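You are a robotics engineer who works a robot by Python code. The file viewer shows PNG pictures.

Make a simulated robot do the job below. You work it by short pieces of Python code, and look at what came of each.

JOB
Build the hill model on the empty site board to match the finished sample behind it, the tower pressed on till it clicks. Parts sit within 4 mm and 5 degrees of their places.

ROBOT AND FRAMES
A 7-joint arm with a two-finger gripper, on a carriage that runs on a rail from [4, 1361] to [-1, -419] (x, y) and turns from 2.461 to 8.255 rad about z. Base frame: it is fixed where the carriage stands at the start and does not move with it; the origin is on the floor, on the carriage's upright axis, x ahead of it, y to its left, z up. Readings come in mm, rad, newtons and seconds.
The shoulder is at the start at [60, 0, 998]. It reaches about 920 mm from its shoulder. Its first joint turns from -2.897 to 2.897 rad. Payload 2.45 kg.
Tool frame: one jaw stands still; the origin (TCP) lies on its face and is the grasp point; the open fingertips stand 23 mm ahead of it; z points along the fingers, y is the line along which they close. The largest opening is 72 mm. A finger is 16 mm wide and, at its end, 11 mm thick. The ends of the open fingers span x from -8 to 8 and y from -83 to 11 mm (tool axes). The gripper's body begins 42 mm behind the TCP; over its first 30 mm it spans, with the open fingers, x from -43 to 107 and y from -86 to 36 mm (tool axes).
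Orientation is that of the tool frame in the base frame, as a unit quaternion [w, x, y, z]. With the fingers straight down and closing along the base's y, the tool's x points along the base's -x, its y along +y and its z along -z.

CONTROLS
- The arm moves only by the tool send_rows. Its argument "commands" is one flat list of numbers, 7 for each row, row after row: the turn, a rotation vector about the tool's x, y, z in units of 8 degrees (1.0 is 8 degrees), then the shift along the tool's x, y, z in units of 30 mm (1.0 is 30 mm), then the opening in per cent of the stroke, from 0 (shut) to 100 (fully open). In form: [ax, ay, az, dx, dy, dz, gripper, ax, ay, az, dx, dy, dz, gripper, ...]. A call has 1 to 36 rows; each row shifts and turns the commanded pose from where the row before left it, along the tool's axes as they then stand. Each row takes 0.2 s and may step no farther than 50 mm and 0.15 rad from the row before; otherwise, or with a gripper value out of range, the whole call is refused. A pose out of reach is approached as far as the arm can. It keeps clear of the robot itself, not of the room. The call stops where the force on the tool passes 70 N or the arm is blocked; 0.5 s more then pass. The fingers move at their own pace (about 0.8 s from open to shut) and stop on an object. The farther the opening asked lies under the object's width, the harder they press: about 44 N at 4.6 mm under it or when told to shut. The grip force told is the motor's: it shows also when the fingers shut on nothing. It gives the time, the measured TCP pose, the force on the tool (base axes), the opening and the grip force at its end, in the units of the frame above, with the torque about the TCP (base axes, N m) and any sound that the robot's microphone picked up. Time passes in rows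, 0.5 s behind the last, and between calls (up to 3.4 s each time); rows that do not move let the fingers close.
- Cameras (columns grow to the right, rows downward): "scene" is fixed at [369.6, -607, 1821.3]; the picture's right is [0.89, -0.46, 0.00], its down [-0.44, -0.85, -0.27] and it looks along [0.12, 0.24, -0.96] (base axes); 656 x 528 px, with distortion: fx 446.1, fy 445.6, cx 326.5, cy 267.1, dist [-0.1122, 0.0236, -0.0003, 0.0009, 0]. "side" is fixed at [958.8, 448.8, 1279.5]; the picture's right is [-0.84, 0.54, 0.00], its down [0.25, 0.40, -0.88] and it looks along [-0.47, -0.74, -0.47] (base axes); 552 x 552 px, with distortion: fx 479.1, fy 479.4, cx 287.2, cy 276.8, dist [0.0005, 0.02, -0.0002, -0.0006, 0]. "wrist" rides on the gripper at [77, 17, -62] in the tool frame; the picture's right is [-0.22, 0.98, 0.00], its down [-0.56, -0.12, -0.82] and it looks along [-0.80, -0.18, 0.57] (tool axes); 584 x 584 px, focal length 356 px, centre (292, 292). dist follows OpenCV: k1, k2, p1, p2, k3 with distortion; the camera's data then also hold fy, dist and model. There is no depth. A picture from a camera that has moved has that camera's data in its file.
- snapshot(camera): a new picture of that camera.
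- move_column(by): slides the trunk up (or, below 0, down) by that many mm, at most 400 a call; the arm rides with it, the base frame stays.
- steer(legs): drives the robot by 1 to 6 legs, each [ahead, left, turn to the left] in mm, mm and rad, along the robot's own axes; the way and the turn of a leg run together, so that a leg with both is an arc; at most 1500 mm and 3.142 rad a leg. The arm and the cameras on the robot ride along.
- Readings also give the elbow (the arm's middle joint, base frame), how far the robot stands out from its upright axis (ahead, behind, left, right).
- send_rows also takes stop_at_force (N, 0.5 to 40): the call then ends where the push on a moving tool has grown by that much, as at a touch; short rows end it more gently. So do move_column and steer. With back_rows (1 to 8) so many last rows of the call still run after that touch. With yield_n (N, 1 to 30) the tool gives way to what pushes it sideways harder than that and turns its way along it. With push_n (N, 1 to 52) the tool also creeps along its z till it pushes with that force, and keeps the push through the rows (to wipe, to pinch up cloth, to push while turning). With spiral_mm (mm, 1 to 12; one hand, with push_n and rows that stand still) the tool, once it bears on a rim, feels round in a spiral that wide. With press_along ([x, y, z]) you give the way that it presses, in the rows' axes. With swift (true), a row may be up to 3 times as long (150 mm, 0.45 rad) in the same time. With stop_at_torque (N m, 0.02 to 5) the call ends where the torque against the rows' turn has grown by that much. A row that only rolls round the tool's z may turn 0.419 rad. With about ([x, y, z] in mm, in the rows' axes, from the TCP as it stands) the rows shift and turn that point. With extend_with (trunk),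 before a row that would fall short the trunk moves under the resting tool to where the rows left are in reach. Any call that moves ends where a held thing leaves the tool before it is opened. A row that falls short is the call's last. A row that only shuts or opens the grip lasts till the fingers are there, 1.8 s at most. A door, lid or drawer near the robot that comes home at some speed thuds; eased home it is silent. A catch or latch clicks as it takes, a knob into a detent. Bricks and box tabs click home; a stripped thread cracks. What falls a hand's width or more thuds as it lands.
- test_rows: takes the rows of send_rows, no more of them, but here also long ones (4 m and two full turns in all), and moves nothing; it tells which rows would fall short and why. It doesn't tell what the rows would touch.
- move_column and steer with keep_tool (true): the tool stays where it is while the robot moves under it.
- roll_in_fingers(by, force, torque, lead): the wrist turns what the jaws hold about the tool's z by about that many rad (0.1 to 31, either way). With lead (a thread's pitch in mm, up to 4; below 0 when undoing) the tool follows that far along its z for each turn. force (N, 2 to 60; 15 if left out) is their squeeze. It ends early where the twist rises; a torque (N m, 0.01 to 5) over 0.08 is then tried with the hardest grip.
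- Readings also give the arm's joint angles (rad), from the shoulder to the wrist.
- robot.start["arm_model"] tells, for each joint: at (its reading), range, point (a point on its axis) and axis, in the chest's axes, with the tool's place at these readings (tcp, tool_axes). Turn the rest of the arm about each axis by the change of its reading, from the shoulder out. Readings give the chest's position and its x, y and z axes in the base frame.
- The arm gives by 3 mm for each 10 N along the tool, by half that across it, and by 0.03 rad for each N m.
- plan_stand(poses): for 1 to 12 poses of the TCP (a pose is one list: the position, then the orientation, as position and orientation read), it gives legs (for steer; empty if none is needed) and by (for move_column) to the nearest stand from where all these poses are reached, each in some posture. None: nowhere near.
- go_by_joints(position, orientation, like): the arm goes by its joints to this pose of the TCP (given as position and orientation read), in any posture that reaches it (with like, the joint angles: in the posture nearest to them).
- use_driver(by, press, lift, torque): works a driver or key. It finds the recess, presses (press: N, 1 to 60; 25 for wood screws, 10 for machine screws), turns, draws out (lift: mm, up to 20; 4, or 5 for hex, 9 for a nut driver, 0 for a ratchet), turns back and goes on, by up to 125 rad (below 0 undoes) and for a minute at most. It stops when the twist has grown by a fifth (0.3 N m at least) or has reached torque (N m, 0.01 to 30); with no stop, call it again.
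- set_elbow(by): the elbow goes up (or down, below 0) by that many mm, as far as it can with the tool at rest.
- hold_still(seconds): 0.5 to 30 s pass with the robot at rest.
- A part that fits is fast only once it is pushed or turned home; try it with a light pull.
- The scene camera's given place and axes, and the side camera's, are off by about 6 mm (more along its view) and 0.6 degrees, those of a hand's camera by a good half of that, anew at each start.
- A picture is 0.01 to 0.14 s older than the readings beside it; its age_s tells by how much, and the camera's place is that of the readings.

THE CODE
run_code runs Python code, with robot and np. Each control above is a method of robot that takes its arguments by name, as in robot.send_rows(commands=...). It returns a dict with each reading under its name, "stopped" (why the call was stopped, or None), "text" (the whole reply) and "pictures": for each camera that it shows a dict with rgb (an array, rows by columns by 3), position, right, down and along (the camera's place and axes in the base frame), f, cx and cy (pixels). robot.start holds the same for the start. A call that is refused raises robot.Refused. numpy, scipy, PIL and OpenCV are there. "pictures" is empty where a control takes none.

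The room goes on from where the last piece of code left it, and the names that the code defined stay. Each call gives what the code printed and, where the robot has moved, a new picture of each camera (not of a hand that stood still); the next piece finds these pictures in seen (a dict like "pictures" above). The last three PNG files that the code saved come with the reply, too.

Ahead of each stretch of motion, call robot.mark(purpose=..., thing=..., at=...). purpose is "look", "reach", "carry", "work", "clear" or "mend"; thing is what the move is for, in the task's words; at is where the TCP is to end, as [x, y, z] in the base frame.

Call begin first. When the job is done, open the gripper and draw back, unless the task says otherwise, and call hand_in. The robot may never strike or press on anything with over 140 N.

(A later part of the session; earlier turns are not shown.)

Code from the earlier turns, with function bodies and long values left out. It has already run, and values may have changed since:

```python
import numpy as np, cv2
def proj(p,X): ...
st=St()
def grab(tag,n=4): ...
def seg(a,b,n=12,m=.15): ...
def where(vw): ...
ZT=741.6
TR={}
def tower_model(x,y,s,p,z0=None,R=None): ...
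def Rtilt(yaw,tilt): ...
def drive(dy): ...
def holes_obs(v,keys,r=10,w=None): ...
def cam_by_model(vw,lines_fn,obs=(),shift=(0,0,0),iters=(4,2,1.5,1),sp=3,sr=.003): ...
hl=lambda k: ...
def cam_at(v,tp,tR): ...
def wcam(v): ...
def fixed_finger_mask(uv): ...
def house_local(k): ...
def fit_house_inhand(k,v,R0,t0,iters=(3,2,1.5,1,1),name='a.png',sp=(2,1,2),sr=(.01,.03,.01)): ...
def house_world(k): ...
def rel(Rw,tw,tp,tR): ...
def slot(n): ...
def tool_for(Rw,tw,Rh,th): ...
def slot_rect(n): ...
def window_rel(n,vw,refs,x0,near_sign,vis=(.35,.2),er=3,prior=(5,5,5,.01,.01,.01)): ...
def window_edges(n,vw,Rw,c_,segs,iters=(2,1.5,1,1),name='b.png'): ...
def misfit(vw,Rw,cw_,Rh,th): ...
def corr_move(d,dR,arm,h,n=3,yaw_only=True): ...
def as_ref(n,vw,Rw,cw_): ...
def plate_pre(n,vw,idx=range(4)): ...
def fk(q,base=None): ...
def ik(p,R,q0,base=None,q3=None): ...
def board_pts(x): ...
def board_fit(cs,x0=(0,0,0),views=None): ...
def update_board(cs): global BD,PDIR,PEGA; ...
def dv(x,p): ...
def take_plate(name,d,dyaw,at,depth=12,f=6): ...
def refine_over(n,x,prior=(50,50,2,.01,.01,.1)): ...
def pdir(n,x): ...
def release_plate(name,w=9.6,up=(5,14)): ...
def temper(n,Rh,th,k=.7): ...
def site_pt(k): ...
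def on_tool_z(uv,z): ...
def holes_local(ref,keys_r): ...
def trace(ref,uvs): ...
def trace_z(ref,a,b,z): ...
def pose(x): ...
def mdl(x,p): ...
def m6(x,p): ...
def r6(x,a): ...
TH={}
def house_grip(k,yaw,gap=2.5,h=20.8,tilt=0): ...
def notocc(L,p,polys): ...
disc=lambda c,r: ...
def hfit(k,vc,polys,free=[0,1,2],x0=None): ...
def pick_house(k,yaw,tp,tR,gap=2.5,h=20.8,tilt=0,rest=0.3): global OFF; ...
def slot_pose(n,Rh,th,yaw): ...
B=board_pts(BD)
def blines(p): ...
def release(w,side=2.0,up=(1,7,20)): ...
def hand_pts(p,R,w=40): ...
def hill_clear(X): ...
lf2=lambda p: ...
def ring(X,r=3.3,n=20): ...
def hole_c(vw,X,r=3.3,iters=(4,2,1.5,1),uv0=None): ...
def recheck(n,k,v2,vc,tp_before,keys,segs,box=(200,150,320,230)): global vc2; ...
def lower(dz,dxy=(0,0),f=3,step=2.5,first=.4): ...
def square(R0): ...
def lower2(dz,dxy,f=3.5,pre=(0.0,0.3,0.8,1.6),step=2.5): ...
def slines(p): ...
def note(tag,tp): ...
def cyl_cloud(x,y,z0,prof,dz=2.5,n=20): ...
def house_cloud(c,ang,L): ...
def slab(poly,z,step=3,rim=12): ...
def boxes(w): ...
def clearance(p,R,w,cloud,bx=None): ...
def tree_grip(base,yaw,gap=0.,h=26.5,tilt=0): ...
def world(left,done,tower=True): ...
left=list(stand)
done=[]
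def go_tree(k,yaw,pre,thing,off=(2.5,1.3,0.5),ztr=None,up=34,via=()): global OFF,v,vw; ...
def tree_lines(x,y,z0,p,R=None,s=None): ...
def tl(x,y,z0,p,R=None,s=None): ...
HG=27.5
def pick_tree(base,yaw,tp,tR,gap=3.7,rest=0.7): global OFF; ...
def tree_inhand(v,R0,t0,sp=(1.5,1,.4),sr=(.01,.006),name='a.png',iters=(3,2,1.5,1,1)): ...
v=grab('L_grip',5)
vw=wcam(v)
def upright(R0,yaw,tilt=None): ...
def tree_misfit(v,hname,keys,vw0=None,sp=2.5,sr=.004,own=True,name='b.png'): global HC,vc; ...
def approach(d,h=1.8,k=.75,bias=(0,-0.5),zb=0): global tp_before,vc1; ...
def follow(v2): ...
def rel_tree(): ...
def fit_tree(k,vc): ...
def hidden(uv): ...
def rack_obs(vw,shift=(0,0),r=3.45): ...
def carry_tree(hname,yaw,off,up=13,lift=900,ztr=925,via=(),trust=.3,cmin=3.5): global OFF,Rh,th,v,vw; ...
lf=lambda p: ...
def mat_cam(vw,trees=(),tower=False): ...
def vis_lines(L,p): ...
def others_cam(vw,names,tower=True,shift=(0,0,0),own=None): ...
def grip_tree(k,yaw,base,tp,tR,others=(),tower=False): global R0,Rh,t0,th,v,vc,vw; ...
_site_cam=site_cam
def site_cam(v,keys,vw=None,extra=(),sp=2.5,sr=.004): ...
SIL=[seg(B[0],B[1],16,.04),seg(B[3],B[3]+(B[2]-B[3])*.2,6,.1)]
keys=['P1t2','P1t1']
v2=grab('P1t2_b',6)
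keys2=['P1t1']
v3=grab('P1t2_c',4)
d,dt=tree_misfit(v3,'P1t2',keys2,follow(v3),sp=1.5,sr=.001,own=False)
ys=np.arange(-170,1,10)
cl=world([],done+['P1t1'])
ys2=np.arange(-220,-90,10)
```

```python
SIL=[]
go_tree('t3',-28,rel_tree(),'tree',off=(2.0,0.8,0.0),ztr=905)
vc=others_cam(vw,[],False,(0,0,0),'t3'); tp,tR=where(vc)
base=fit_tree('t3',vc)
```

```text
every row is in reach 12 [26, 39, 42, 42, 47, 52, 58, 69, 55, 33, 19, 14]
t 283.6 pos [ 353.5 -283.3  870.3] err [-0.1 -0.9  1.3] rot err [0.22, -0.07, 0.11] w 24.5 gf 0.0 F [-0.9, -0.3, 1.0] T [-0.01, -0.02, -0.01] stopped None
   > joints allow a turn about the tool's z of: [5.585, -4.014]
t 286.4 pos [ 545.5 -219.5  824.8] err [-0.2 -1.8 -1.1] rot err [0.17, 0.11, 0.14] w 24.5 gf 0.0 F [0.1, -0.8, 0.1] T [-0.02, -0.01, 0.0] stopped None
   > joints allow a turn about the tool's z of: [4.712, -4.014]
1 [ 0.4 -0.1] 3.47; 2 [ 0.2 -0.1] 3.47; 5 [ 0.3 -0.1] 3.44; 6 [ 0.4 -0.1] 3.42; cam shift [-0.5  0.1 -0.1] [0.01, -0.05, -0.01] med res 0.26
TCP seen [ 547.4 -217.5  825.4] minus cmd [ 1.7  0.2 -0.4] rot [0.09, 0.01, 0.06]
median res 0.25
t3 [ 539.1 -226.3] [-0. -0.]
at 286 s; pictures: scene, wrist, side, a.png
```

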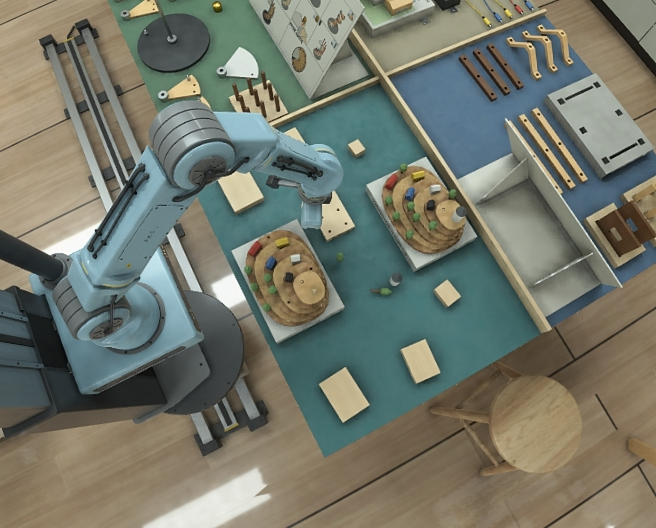

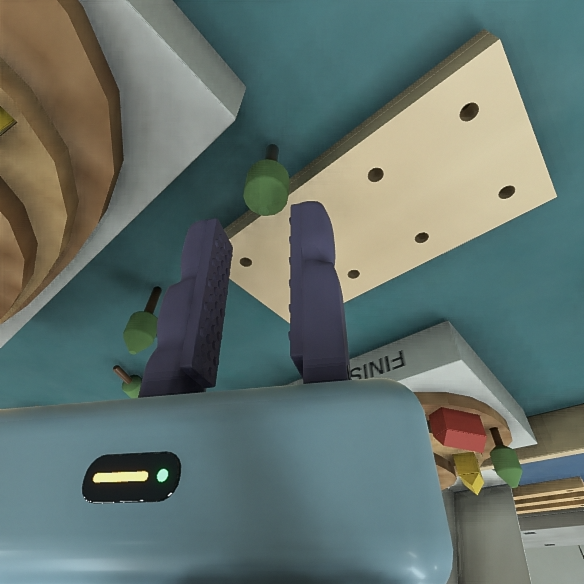

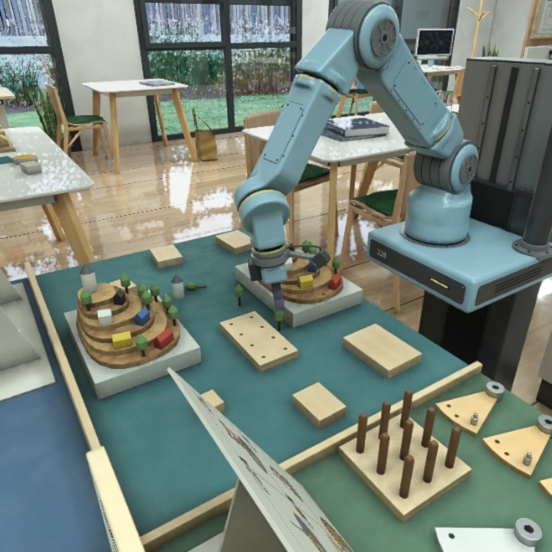

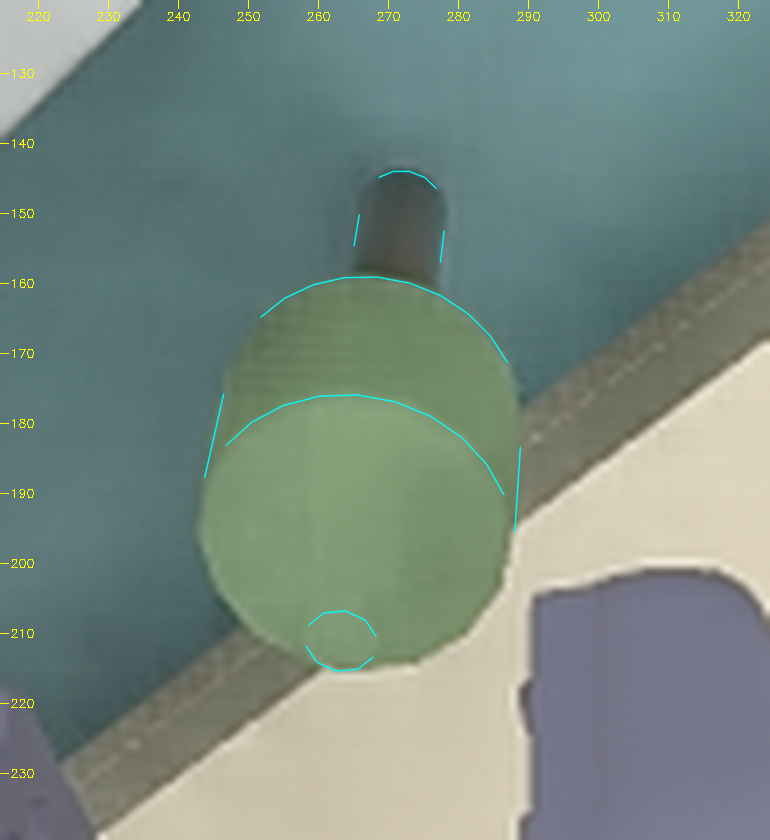

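```python
grip_tree('t3',-28,base,tp+[0.1,0.2,.2],tR,[],False)
```

```text
t 289.0 pos [ 543.8 -219.9  792.5] err [-0.6  0.3  0.4] rot err [0.21, 0.12, 0.06] w 16.6 gf 43.7 F [-0.1, -0.1, -0.8] T [0.0, -0.01, -0.01] stopped None
   > mean force: [0.13, -0.57, -0.14]
   > joints allow a turn about the tool's z of: [4.712, -4.014]
1 [0.5 0.2] 3.49; 2 [0.4 0.1] 3.48; 5 [0.5 0.1] 3.48; 6 [0.6 0.1] 3.46; 7 [0.5 0. ] 3.41; 
reg [-0.3 -0.2 -0.1] [-0.01, 0.01, 0.03] res [-0.1, -0.0, 0.1, 0.1, 0.2, -0.0, -0.1, -0.1, -0.0, 0.0]
TCP seen [ 545.9 -219.3  792.2] minus cmd [1.5 0.9 0.1] rot [0.09, 0.07, 0.07]
[-4.4 -9.4 50.5]
median res 0.21
shift [-0.08, 0.09, -0.19] [0.13, 0.06] trunk end in tool [-4.43, -7.88, 50.31]
at 289 s; pictures: scene, wrist, side, a.png
```

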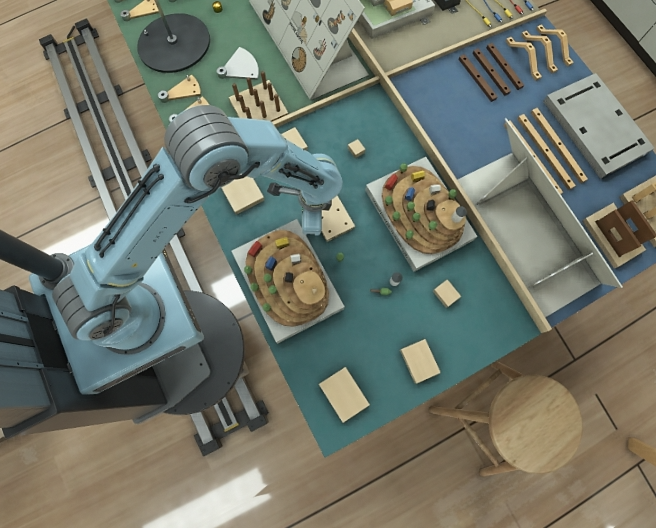

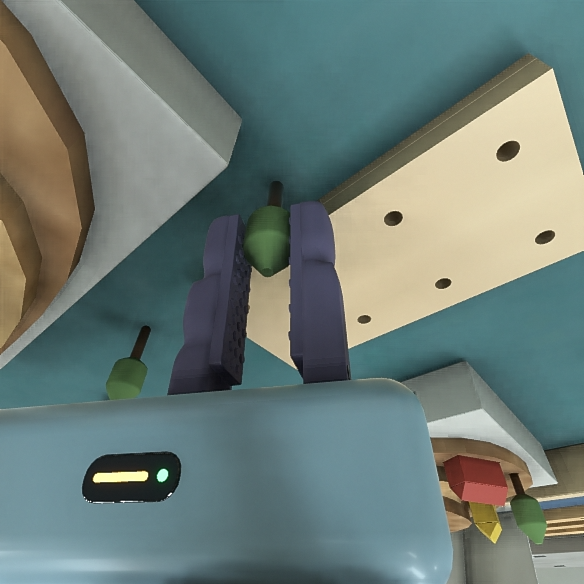

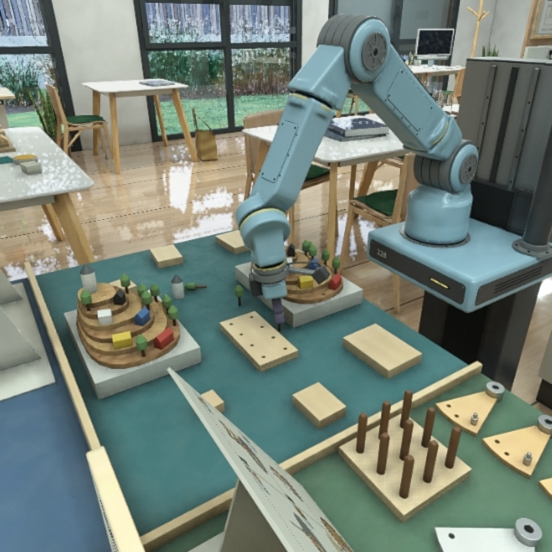

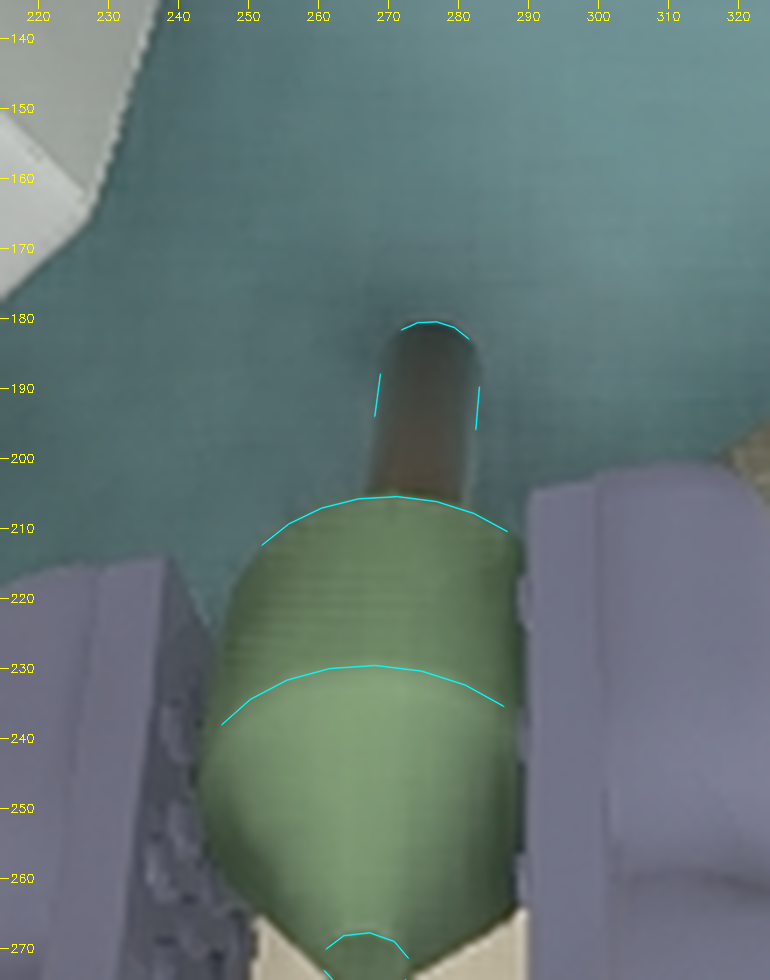

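```python
carry_tree('P1t1',-30,(2.2,0.4,0.0),lift=885,ztr=890)
```

```text
every row is in reach 11 [14, 17, 30, 47, 59, 47, 38, 31, 22, 16, 12]
t 291.6 pos [ 430.5 -227.6  849.1] err [-1.6 -1.6 -0.9] rot err [0.34, 0.16, 0.24] w 16.6 gf 43.5 F [-0.5, 0.8, -1.0] T [0.03, 0.04, 0.0] stopped None
   > joints allow a turn about the tool's z of: [5.061, -4.363]
median res 0.32
shift [0.07, 0.03, -0.01] [0.11, -0.06] trunk end in tool [-4.4, -7.92, 50.29]
at 292 s; pictures: scene, wrist, side, a.png
```

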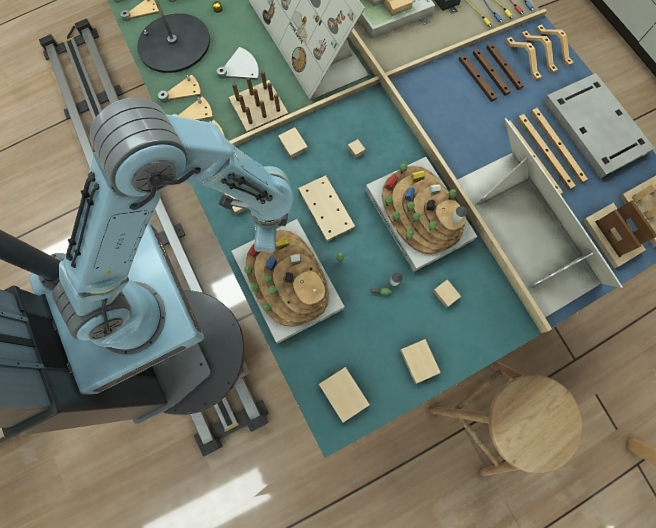

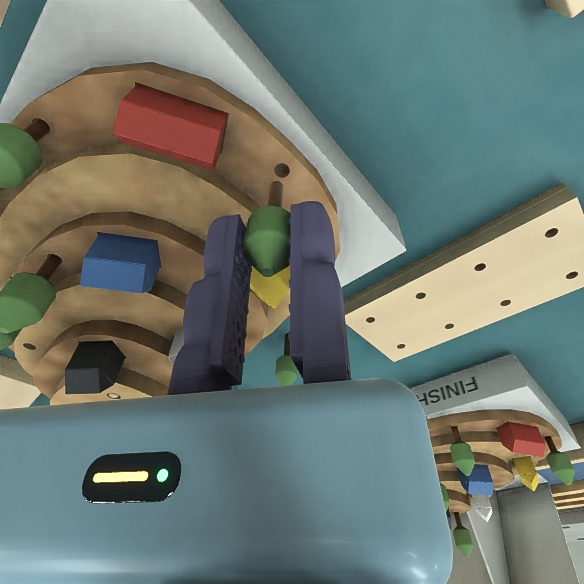

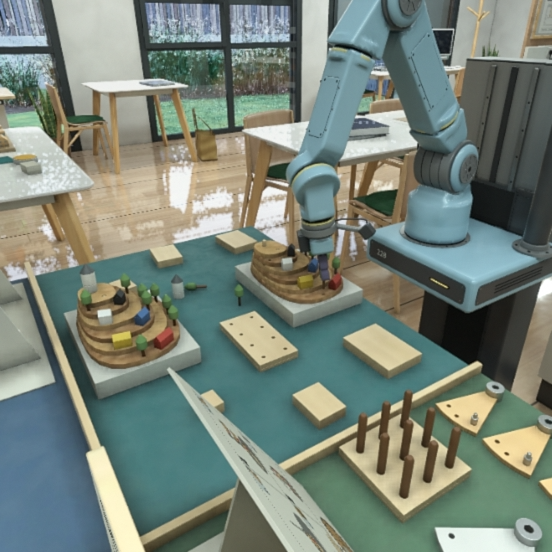

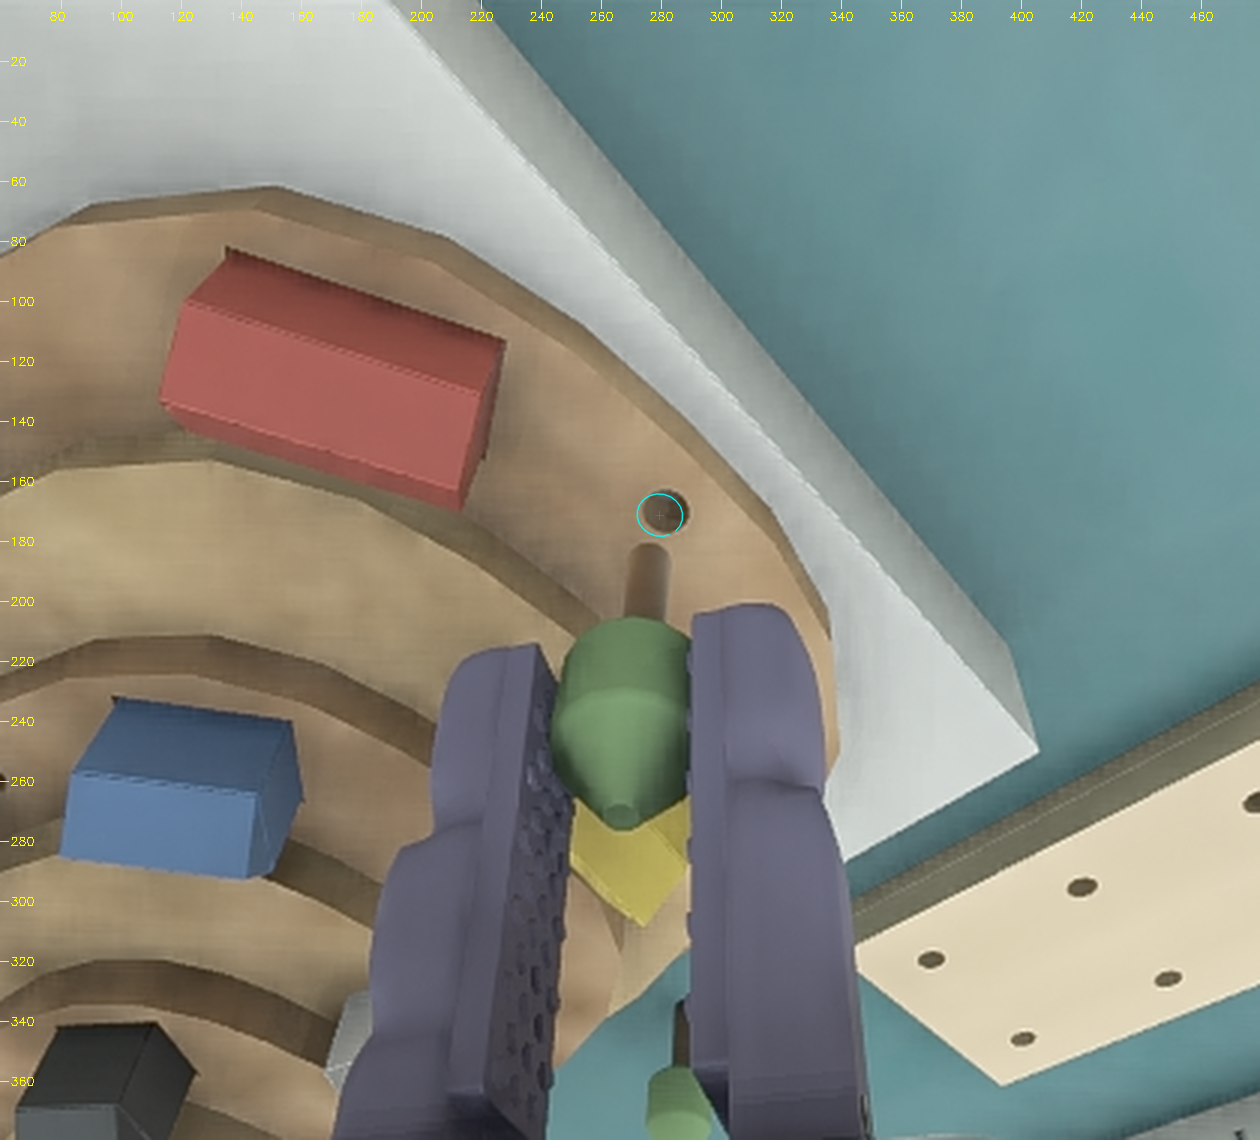

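```python
def site_cam(v,keys,vw=None,extra=(),sp=2.5,sr=.004):
    vw=vw or wcam(v); obs=list(extra)
    for k in keys:
        uv,x=hole_c(vw,TH[k]); obs.append((TH[k],uv)); print(k,(x[:2]-TH[k][:2]).round(2),x[2].round(2),end='; ')
    if not SIL: return _site_cam(v,[],vw,obs,sp,sr)
    n=len(obs); obs=obs*2+rack_obs(vw)
    c_=cam_by_model(vw,lambda p:vis_lines(SIL,p),obs,iters=(4,2,1.5,1),sp=sp,sr=sr); print([(proj(c_,X)[0]-uv).round(1).tolist() for X,uv in obs[n:]]); return c_
SIL=[seg(B[0],B[0]+(B[3]-B[0])*.3,14,.04),seg(B[1],B[1]+(B[2]-B[1])*.16,8,.1)]
keys=['P1t1','P4t1']
d,dt=tree_misfit(v,'P1t1',keys,name='a.png',sp=1.5,sr=.0015)
assert np.abs(d[:2]).max()<2.5 and 9<-d[2]<17
r=approach(d,k=.7,bias=(0.,0.))
v2=grab('P1t1_b',6)
keys2=[]
d,dt=tree_misfit(v2,'P1t1',keys2,follow(v2),sp=1.5,sr=.001,own=False)
```

```text
P1t1 [0.2 1.1] 3.33; P4t1 [-0.3  1.2] 3.28; 1 [0.  0.6] 3.39; 2 [-0.1  0.6] 3.38; 3 [-0.   0.8] 3.35; 4 [-0.1  0.7] 3.37; 6 [0.1 0.6] 3.37; 7 [0.1 0.5] 3.31; 8 [-0.1  0.5] 3.33; cam shift [-0.3 -1.1  1. ] [0.1, 0.11, 0.07] med res 0.07
[[0.1, 0.2], [1.2, -0.1], [-0.3, 0.2], [0.0, 0.1], [-0.1, 0.1], [0.1, 0.1], [-0.1, -0.1], [0.0, -0.1], [0.3, 0.0]]
TCP seen [ 433.2 -226.8  850.4] minus cmd [ 1.1 -0.8  0.5] rot [0.27, 0.19, 0.19]
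hole [-0.1  0.   0. ] 3.35
hole minus trunk end [1.15, 0.98, -13.46] tool axes [-0.51, 1.42] height by reading 11.7 lean [ 0.2 -0.3]
t 292.7 pos [ 432.1 -226.9  838. ] err [-0.8 -1.6 -0.3] rot err [0.21, 0.08, 0.35] w 16.6 gf 44.1 F [-0.3, 0.2, 0.2] T [-0.03, -0.03, 0.02] stopped None
   > joints allow a turn about the tool's z of: [4.887, -4.363]
1 [ 0.  -1.2] 3.45; 2 [-0.1 -1.3] 3.38; 3 [-0.1 -1.4] 3.38; 4 [-0.3 -1.5] 3.3; 6 [ 0.1 -1.4] 3.37; 7 [-0.  -1.6] 3.37; 8 [-0.3 -1.5] 3.33; cam shift [ 0.2  1.3 -0.2] [-0.0, -0.01, 0.02] med res 0.08
[[-0.3, 0.1], [0.0, 0.1], [0.1, 0.1], [0.2, 0.1], [-0.0, -0.1], [0.2, -0.1], [0.2, 0.1]]
TCP seen [ 435.1 -224.8  839.2] minus cmd [2.2 0.5 0.8] rot [0.27, 0.19, 0.21]
hole minus trunk end [-0.71, -1.01, -2.17] tool axes [0.12, -1.23] height by reading 0.6 lean [ 0.2 -0.3]
at 293 s; pictures: scene, wrist, side, a.png, b.png
```

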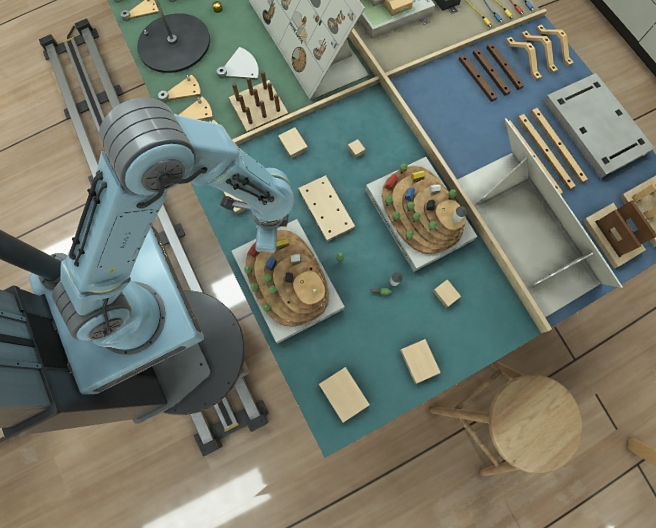

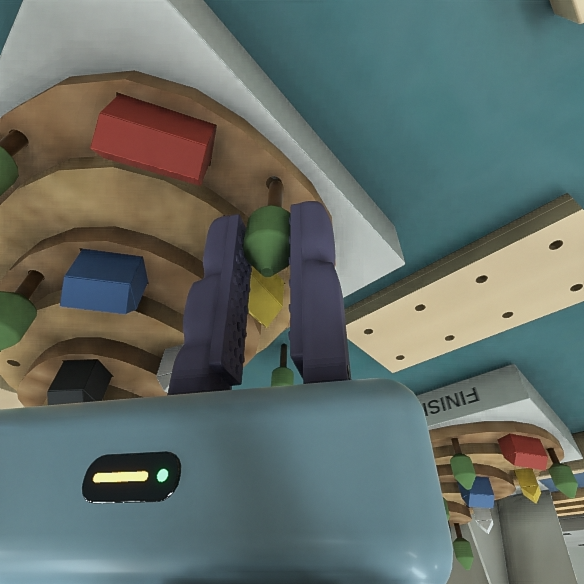

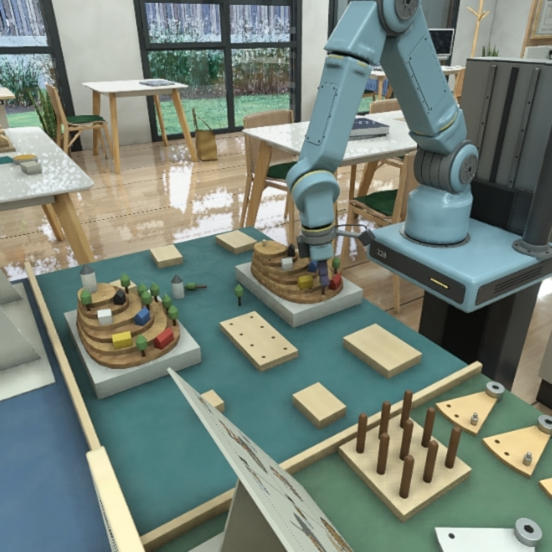

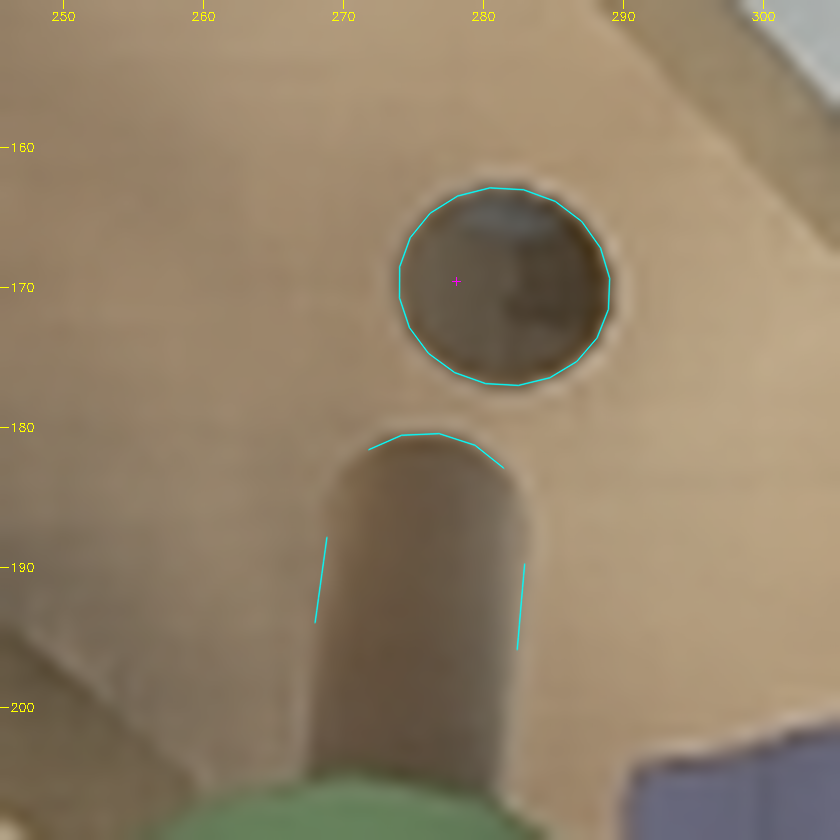

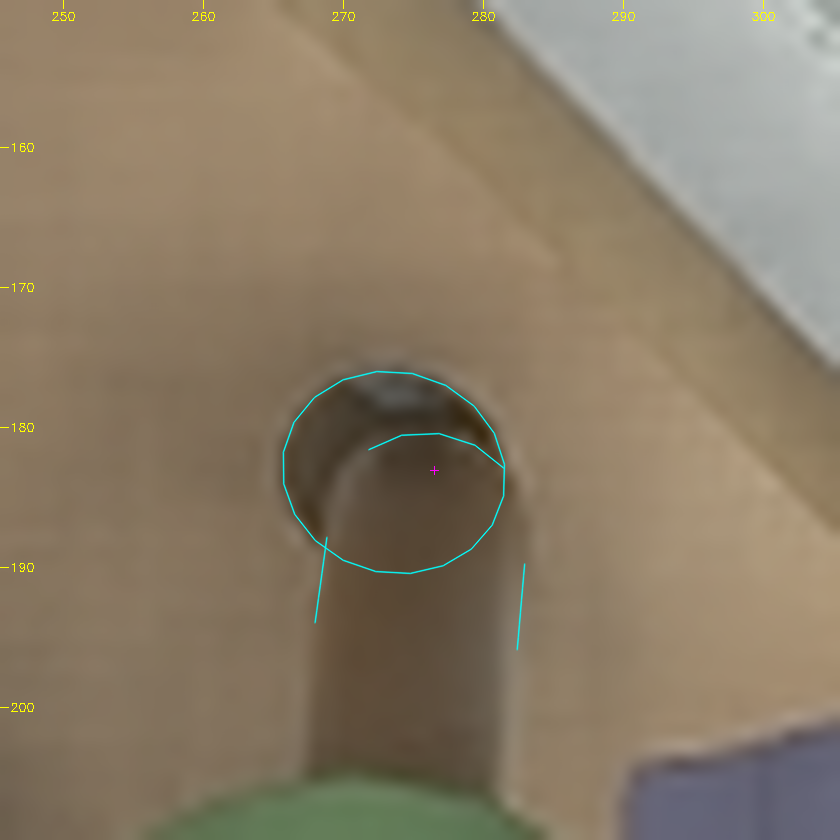

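```python
r=lower2(13.2,(-0.05,-0.7),f=4,pre=(0.6,1.6,2.6,3.8),step=3)
v3=grab('P1t1_c',4)
d,dt=tree_misfit(v3,'P1t1',keys2,follow(v3),sp=1.5,sr=.001,own=False)
```

```text
t 294.9 pos [ 430.2 -226.9  828.4] err [-2.4 -0.9  0. ] rot err [0.31, 0.05, 0.23] w 16.6 gf 43.6 F [0.3, 0.4, 0.2] T [0.01, -0.03, -0.06] stopped stopped in row 8: the force on the tool changed by as much as was asked; the commanded pose now lies on the row's line, as far along as the tool got
   > joints allow a turn about the tool's z of: [4.887, -4.363]
   > stopped in row 8: the force on the tool changed by as much as was asked; the commanded pose now lies on the row's line, as far along as the tool got
1 [ 0.2 -0.4] 3.42; 2 [ 0.1 -0.9] 3.4; 3 [ 0.  -1.1] 3.34; 4 [ 0.  -1.5] 3.33; 6 [ 0.6 -0.8] 3.38; 7 [ 0.4 -1.2] 3.36; cam shift [ 1.3  0.6 -1.2] [-0.0, -0.01, 0.01] med res 0.08
[[-0.2, 0.1], [0.2, 0.0], [0.2, 0.1], [0.2, 0.1], [-0.1, -0.0], [0.1, 0.0]]
TCP seen [ 434.2 -225.5  828.6] minus cmd [1.6 0.5 0.2] rot [0.27, 0.18, 0.2]
hole minus trunk end [0.15, -0.35, 8.43] tool axes [-0.31, -0.22] height by reading -9.0 lean [ 0.2 -0.3]
at 295 s; pictures: scene, wrist, side, b.png
```

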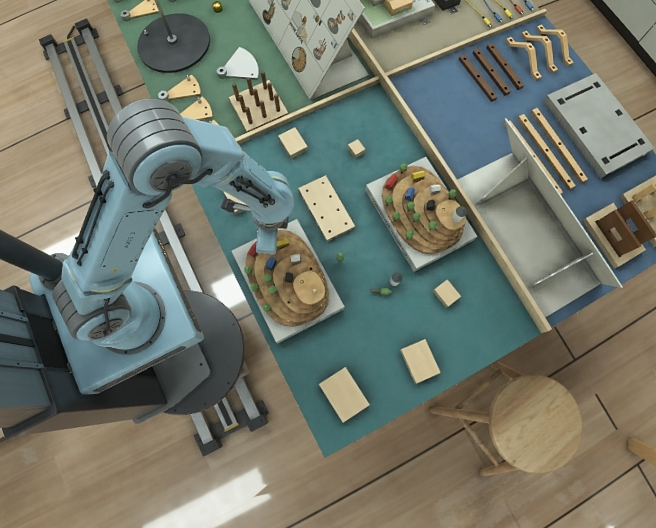

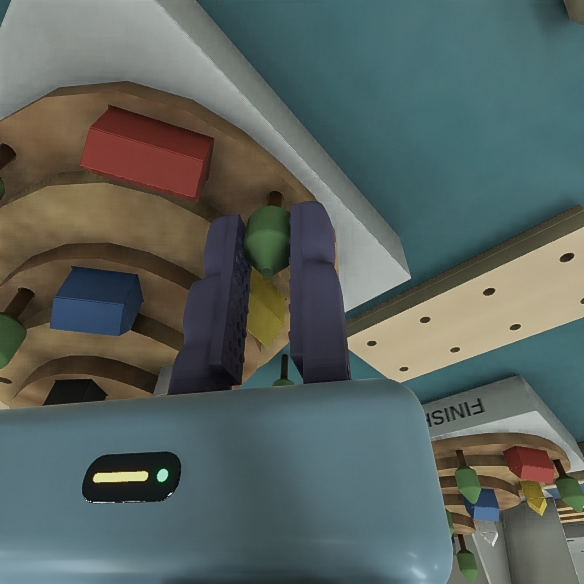

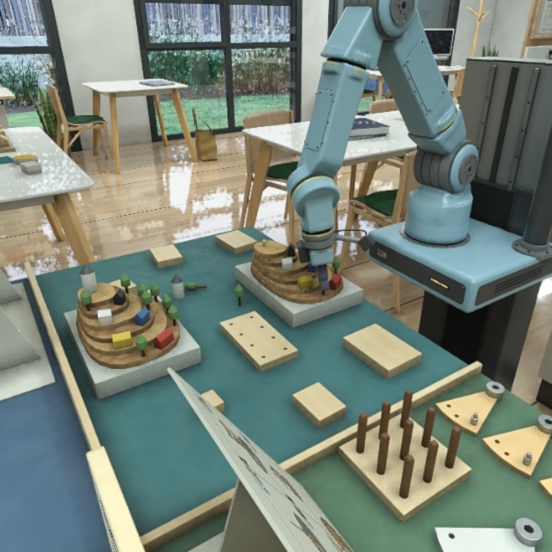

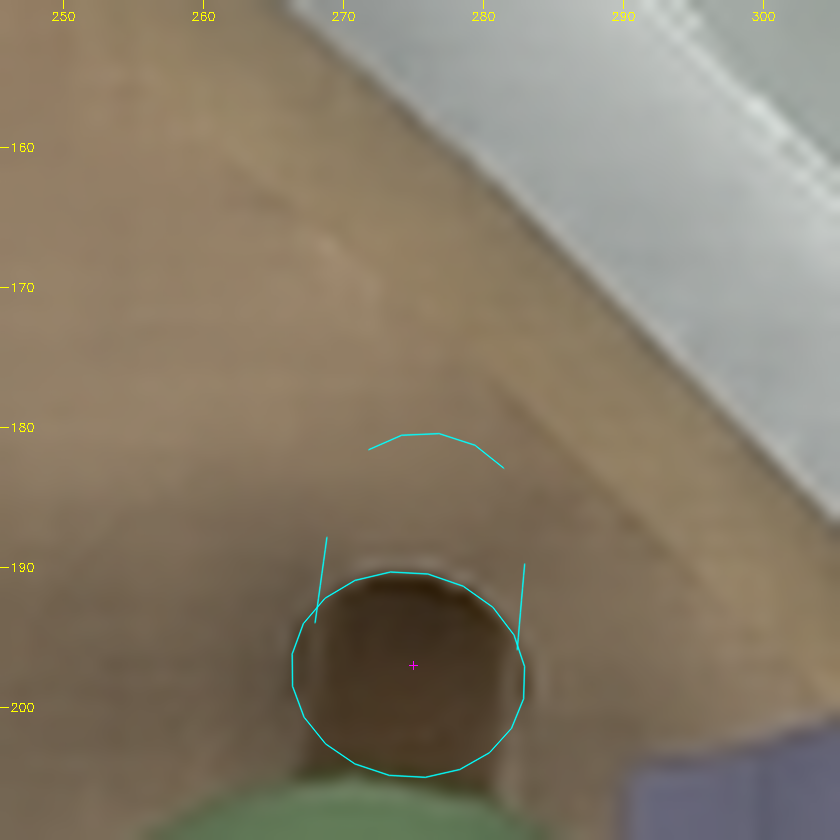

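```python
done.append('P1t1'); SIL=[]
go_tree('t5',-168,rel_tree(),'tree',off=(2.0,0.8,0.0),ztr=905,via=[(np.array([520,-300,912.]),Rtilt(-115,8),None)])
vc=others_cam(vw,[],False,(0,0,0),'t5'); tp,tR=where(vc)
base=fit_tree('t5',vc); print(st.last['joint angles'],st.last['elbow'])
```

```text
every row is in reach 26 [27, 41, 54, 56, 58, 59, 61, 61, 60, 59, 58, 59, 60, 61, 61, 59, 59, 60, 63, 68, 74, 76, 56, 33, 19, 14]
t 296.6 pos [ 433.2 -224.1  869.4] err [-0.8 -0.5 -1. ] rot err [0.31, 0.05, 0.23] w 24.5 gf 0.0 F [0.7, 0.0, 0.2] T [0.02, 0.03, 0.03] stopped None
   > joints allow a turn about the tool's z of: [5.061, -4.189]
t 302.3 pos [ 557.4 -368.8  823.8] err [-0.7 -2.2 -2.1] rot err [0.33, -0.04, -0.24] w 24.5 gf 0.1 F [0.6, 0.4, 0.4] T [0.01, 0.0, -0.02] stopped None
   > joints allow a turn about the tool's z of: [1.745, -6.283]
4 [ 1.4 -0.5] 3.46; cam shift [-1.3  0.6 -0.9] [0.05, 0.05, 0.02] med res 0.19
TCP seen [ 558.6 -365.9  824.1] minus cmd [ 0.5  0.6 -1.7] rot [0.22, 0.03, -0.1]
median res 0.17
t5 [ 560.7 -353.1] [-0.  0.]
[-0.211, 0.827, -0.599, 1.923, 0.827, 0.684, 1.684] [377.0, -224.7, 1249.1]
at 302 s; pictures: scene, wrist, side, a.png
```

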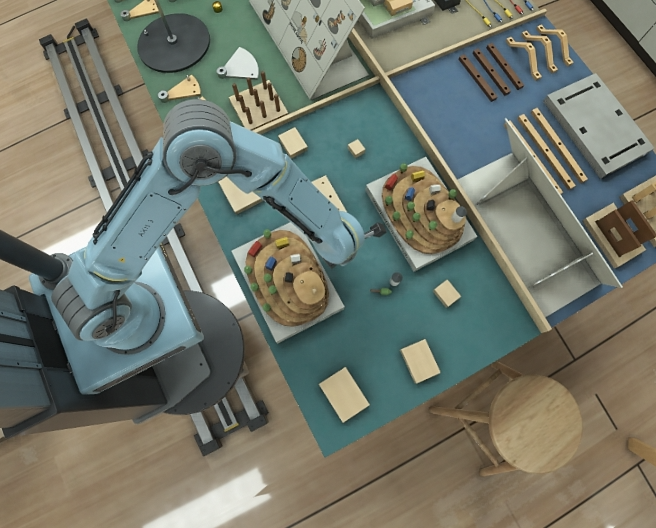

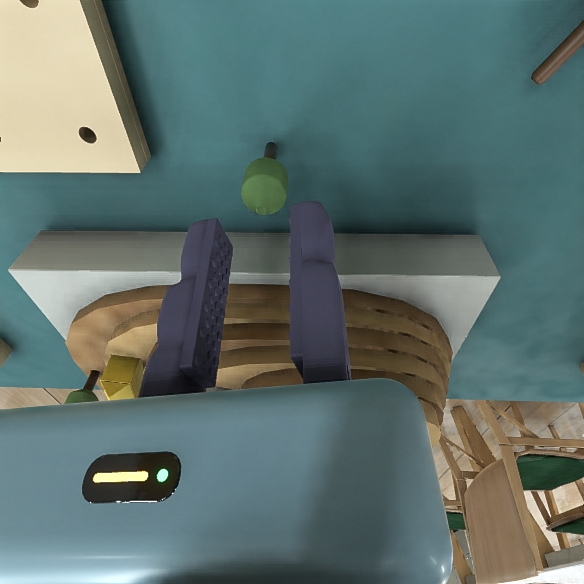

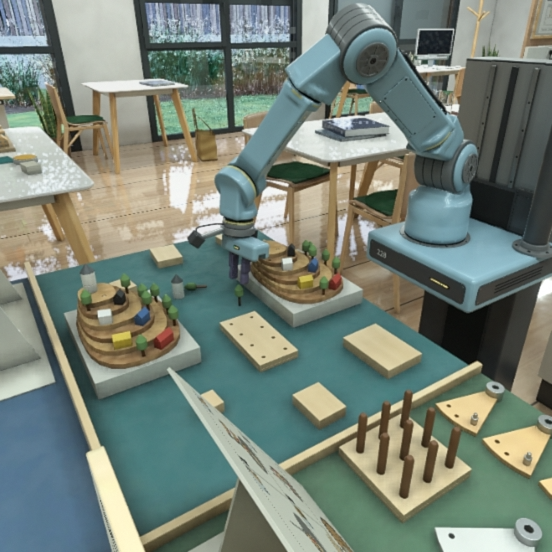

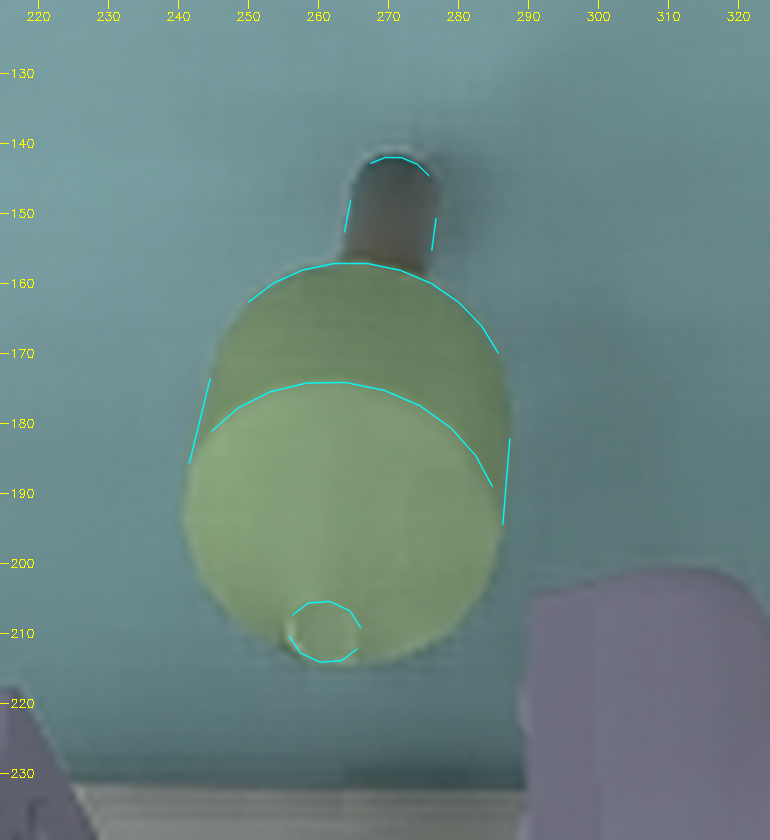

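```python
grip_tree('t5',-168,base,tp+[0.3,0.0,.8],tR,[],False)
```

```text
t 305.0 pos [ 558.7 -364.5  792.6] err [ 0.  -1.3 -0.2] rot err [0.42, 0.2, -0.28] w 16.3 gf 43.9 F [-0.5, 0.8, 0.7] T [-0.02, -0.01, 0.01] stopped None
   > mean force: [-0.38, 0.08, -0.03]
   > joints allow a turn about the tool's z of: [1.745, -6.283]
4 [ 0.4 -0.1] 3.48; 
reg [-0.3 -0.   0.1] [0.0, 0.01, 0.0] res [0.0, 0.0]
TCP seen [ 560.  -363.   792.5] minus cmd [ 1.3  0.3 -0.3] rot [0.21, 0.11, -0.14]
[-4.3 -9.4 50.8]
median res 0.22
shift [0.13, -0.01, -0.78] [-0.18, 0.01] trunk end in tool [-4.21, -7.8, 50.05]
at 305 s; pictures: scene, wrist, side, a.png
```

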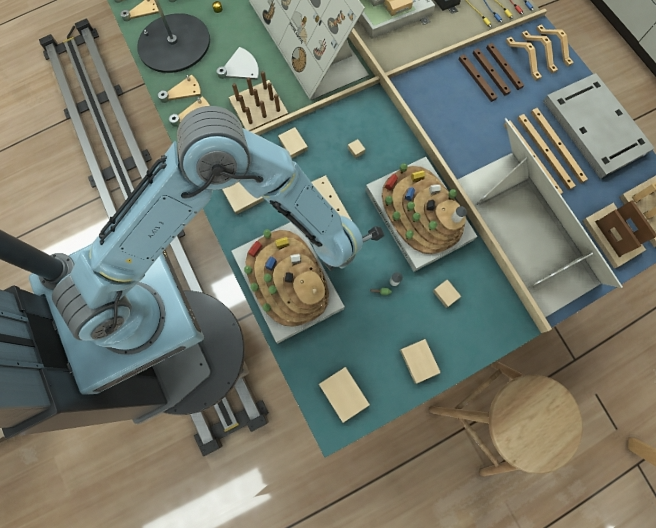

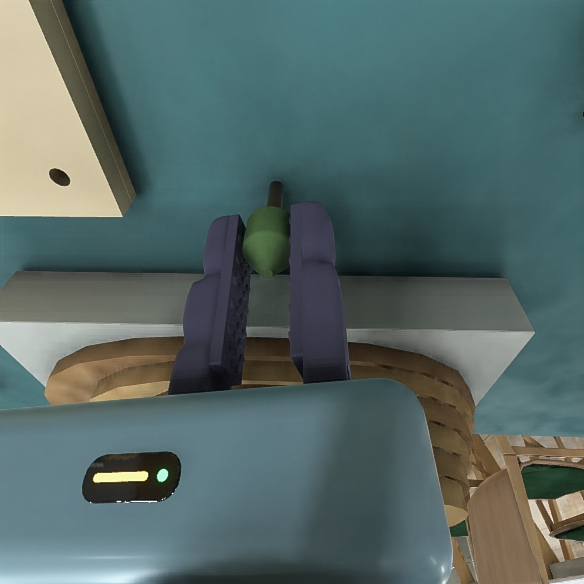

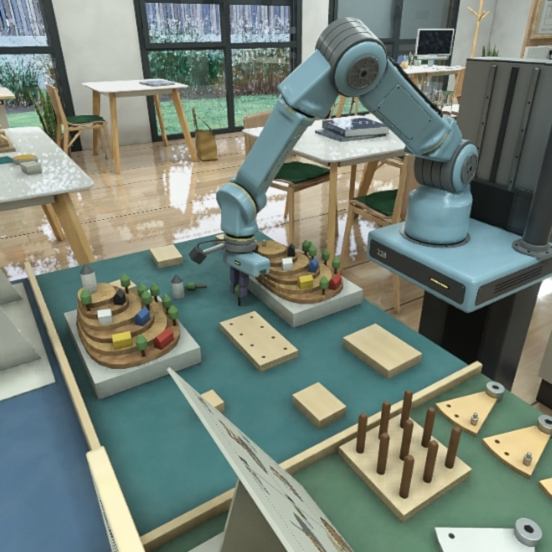

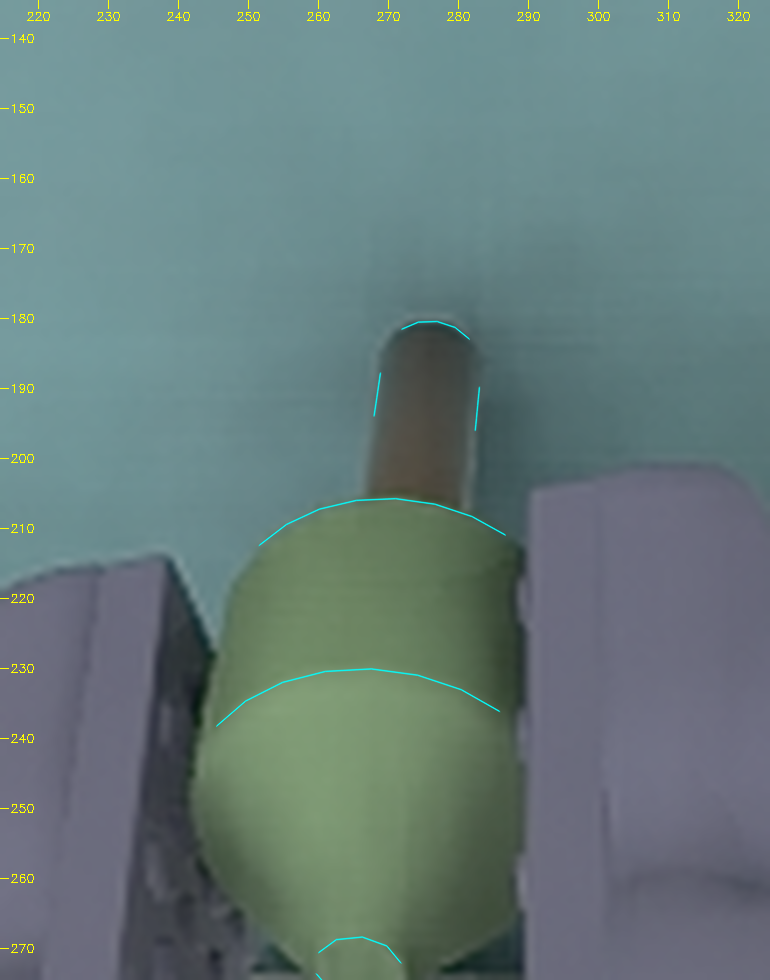

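```python
carry_tree('P5t1',-150,(1.2,0.4,0.0),lift=920,ztr=925); print(st.last['joint angles'],st.last['elbow'])
```

```text
every row is in reach 11 [24, 33, 46, 64, 77, 70, 54, 44, 27, 15, 12]
t 307.7 pos [ 477.5 -368.7  889.6] err [-2.1 -0.7 -0.1] rot err [0.36, 0.26, 0.12] w 16.3 gf 43.4 F [0.5, 0.3, 0.1] T [-0.01, 0.04, 0.01] stopped None
   > joints allow a turn about the tool's z of: [3.142, -6.109]
median res 0.27
shift [0.32, 0.17, -0.45] [-0.39, -0.09] trunk end in tool [-3.94, -7.41, 49.6]
[-0.194, 0.571, -0.602, 2.15, 0.661, 0.675, 1.4] [305.3, -243.7, 1322.1]
at 308 s; pictures: scene, wrist, side, a.png
```

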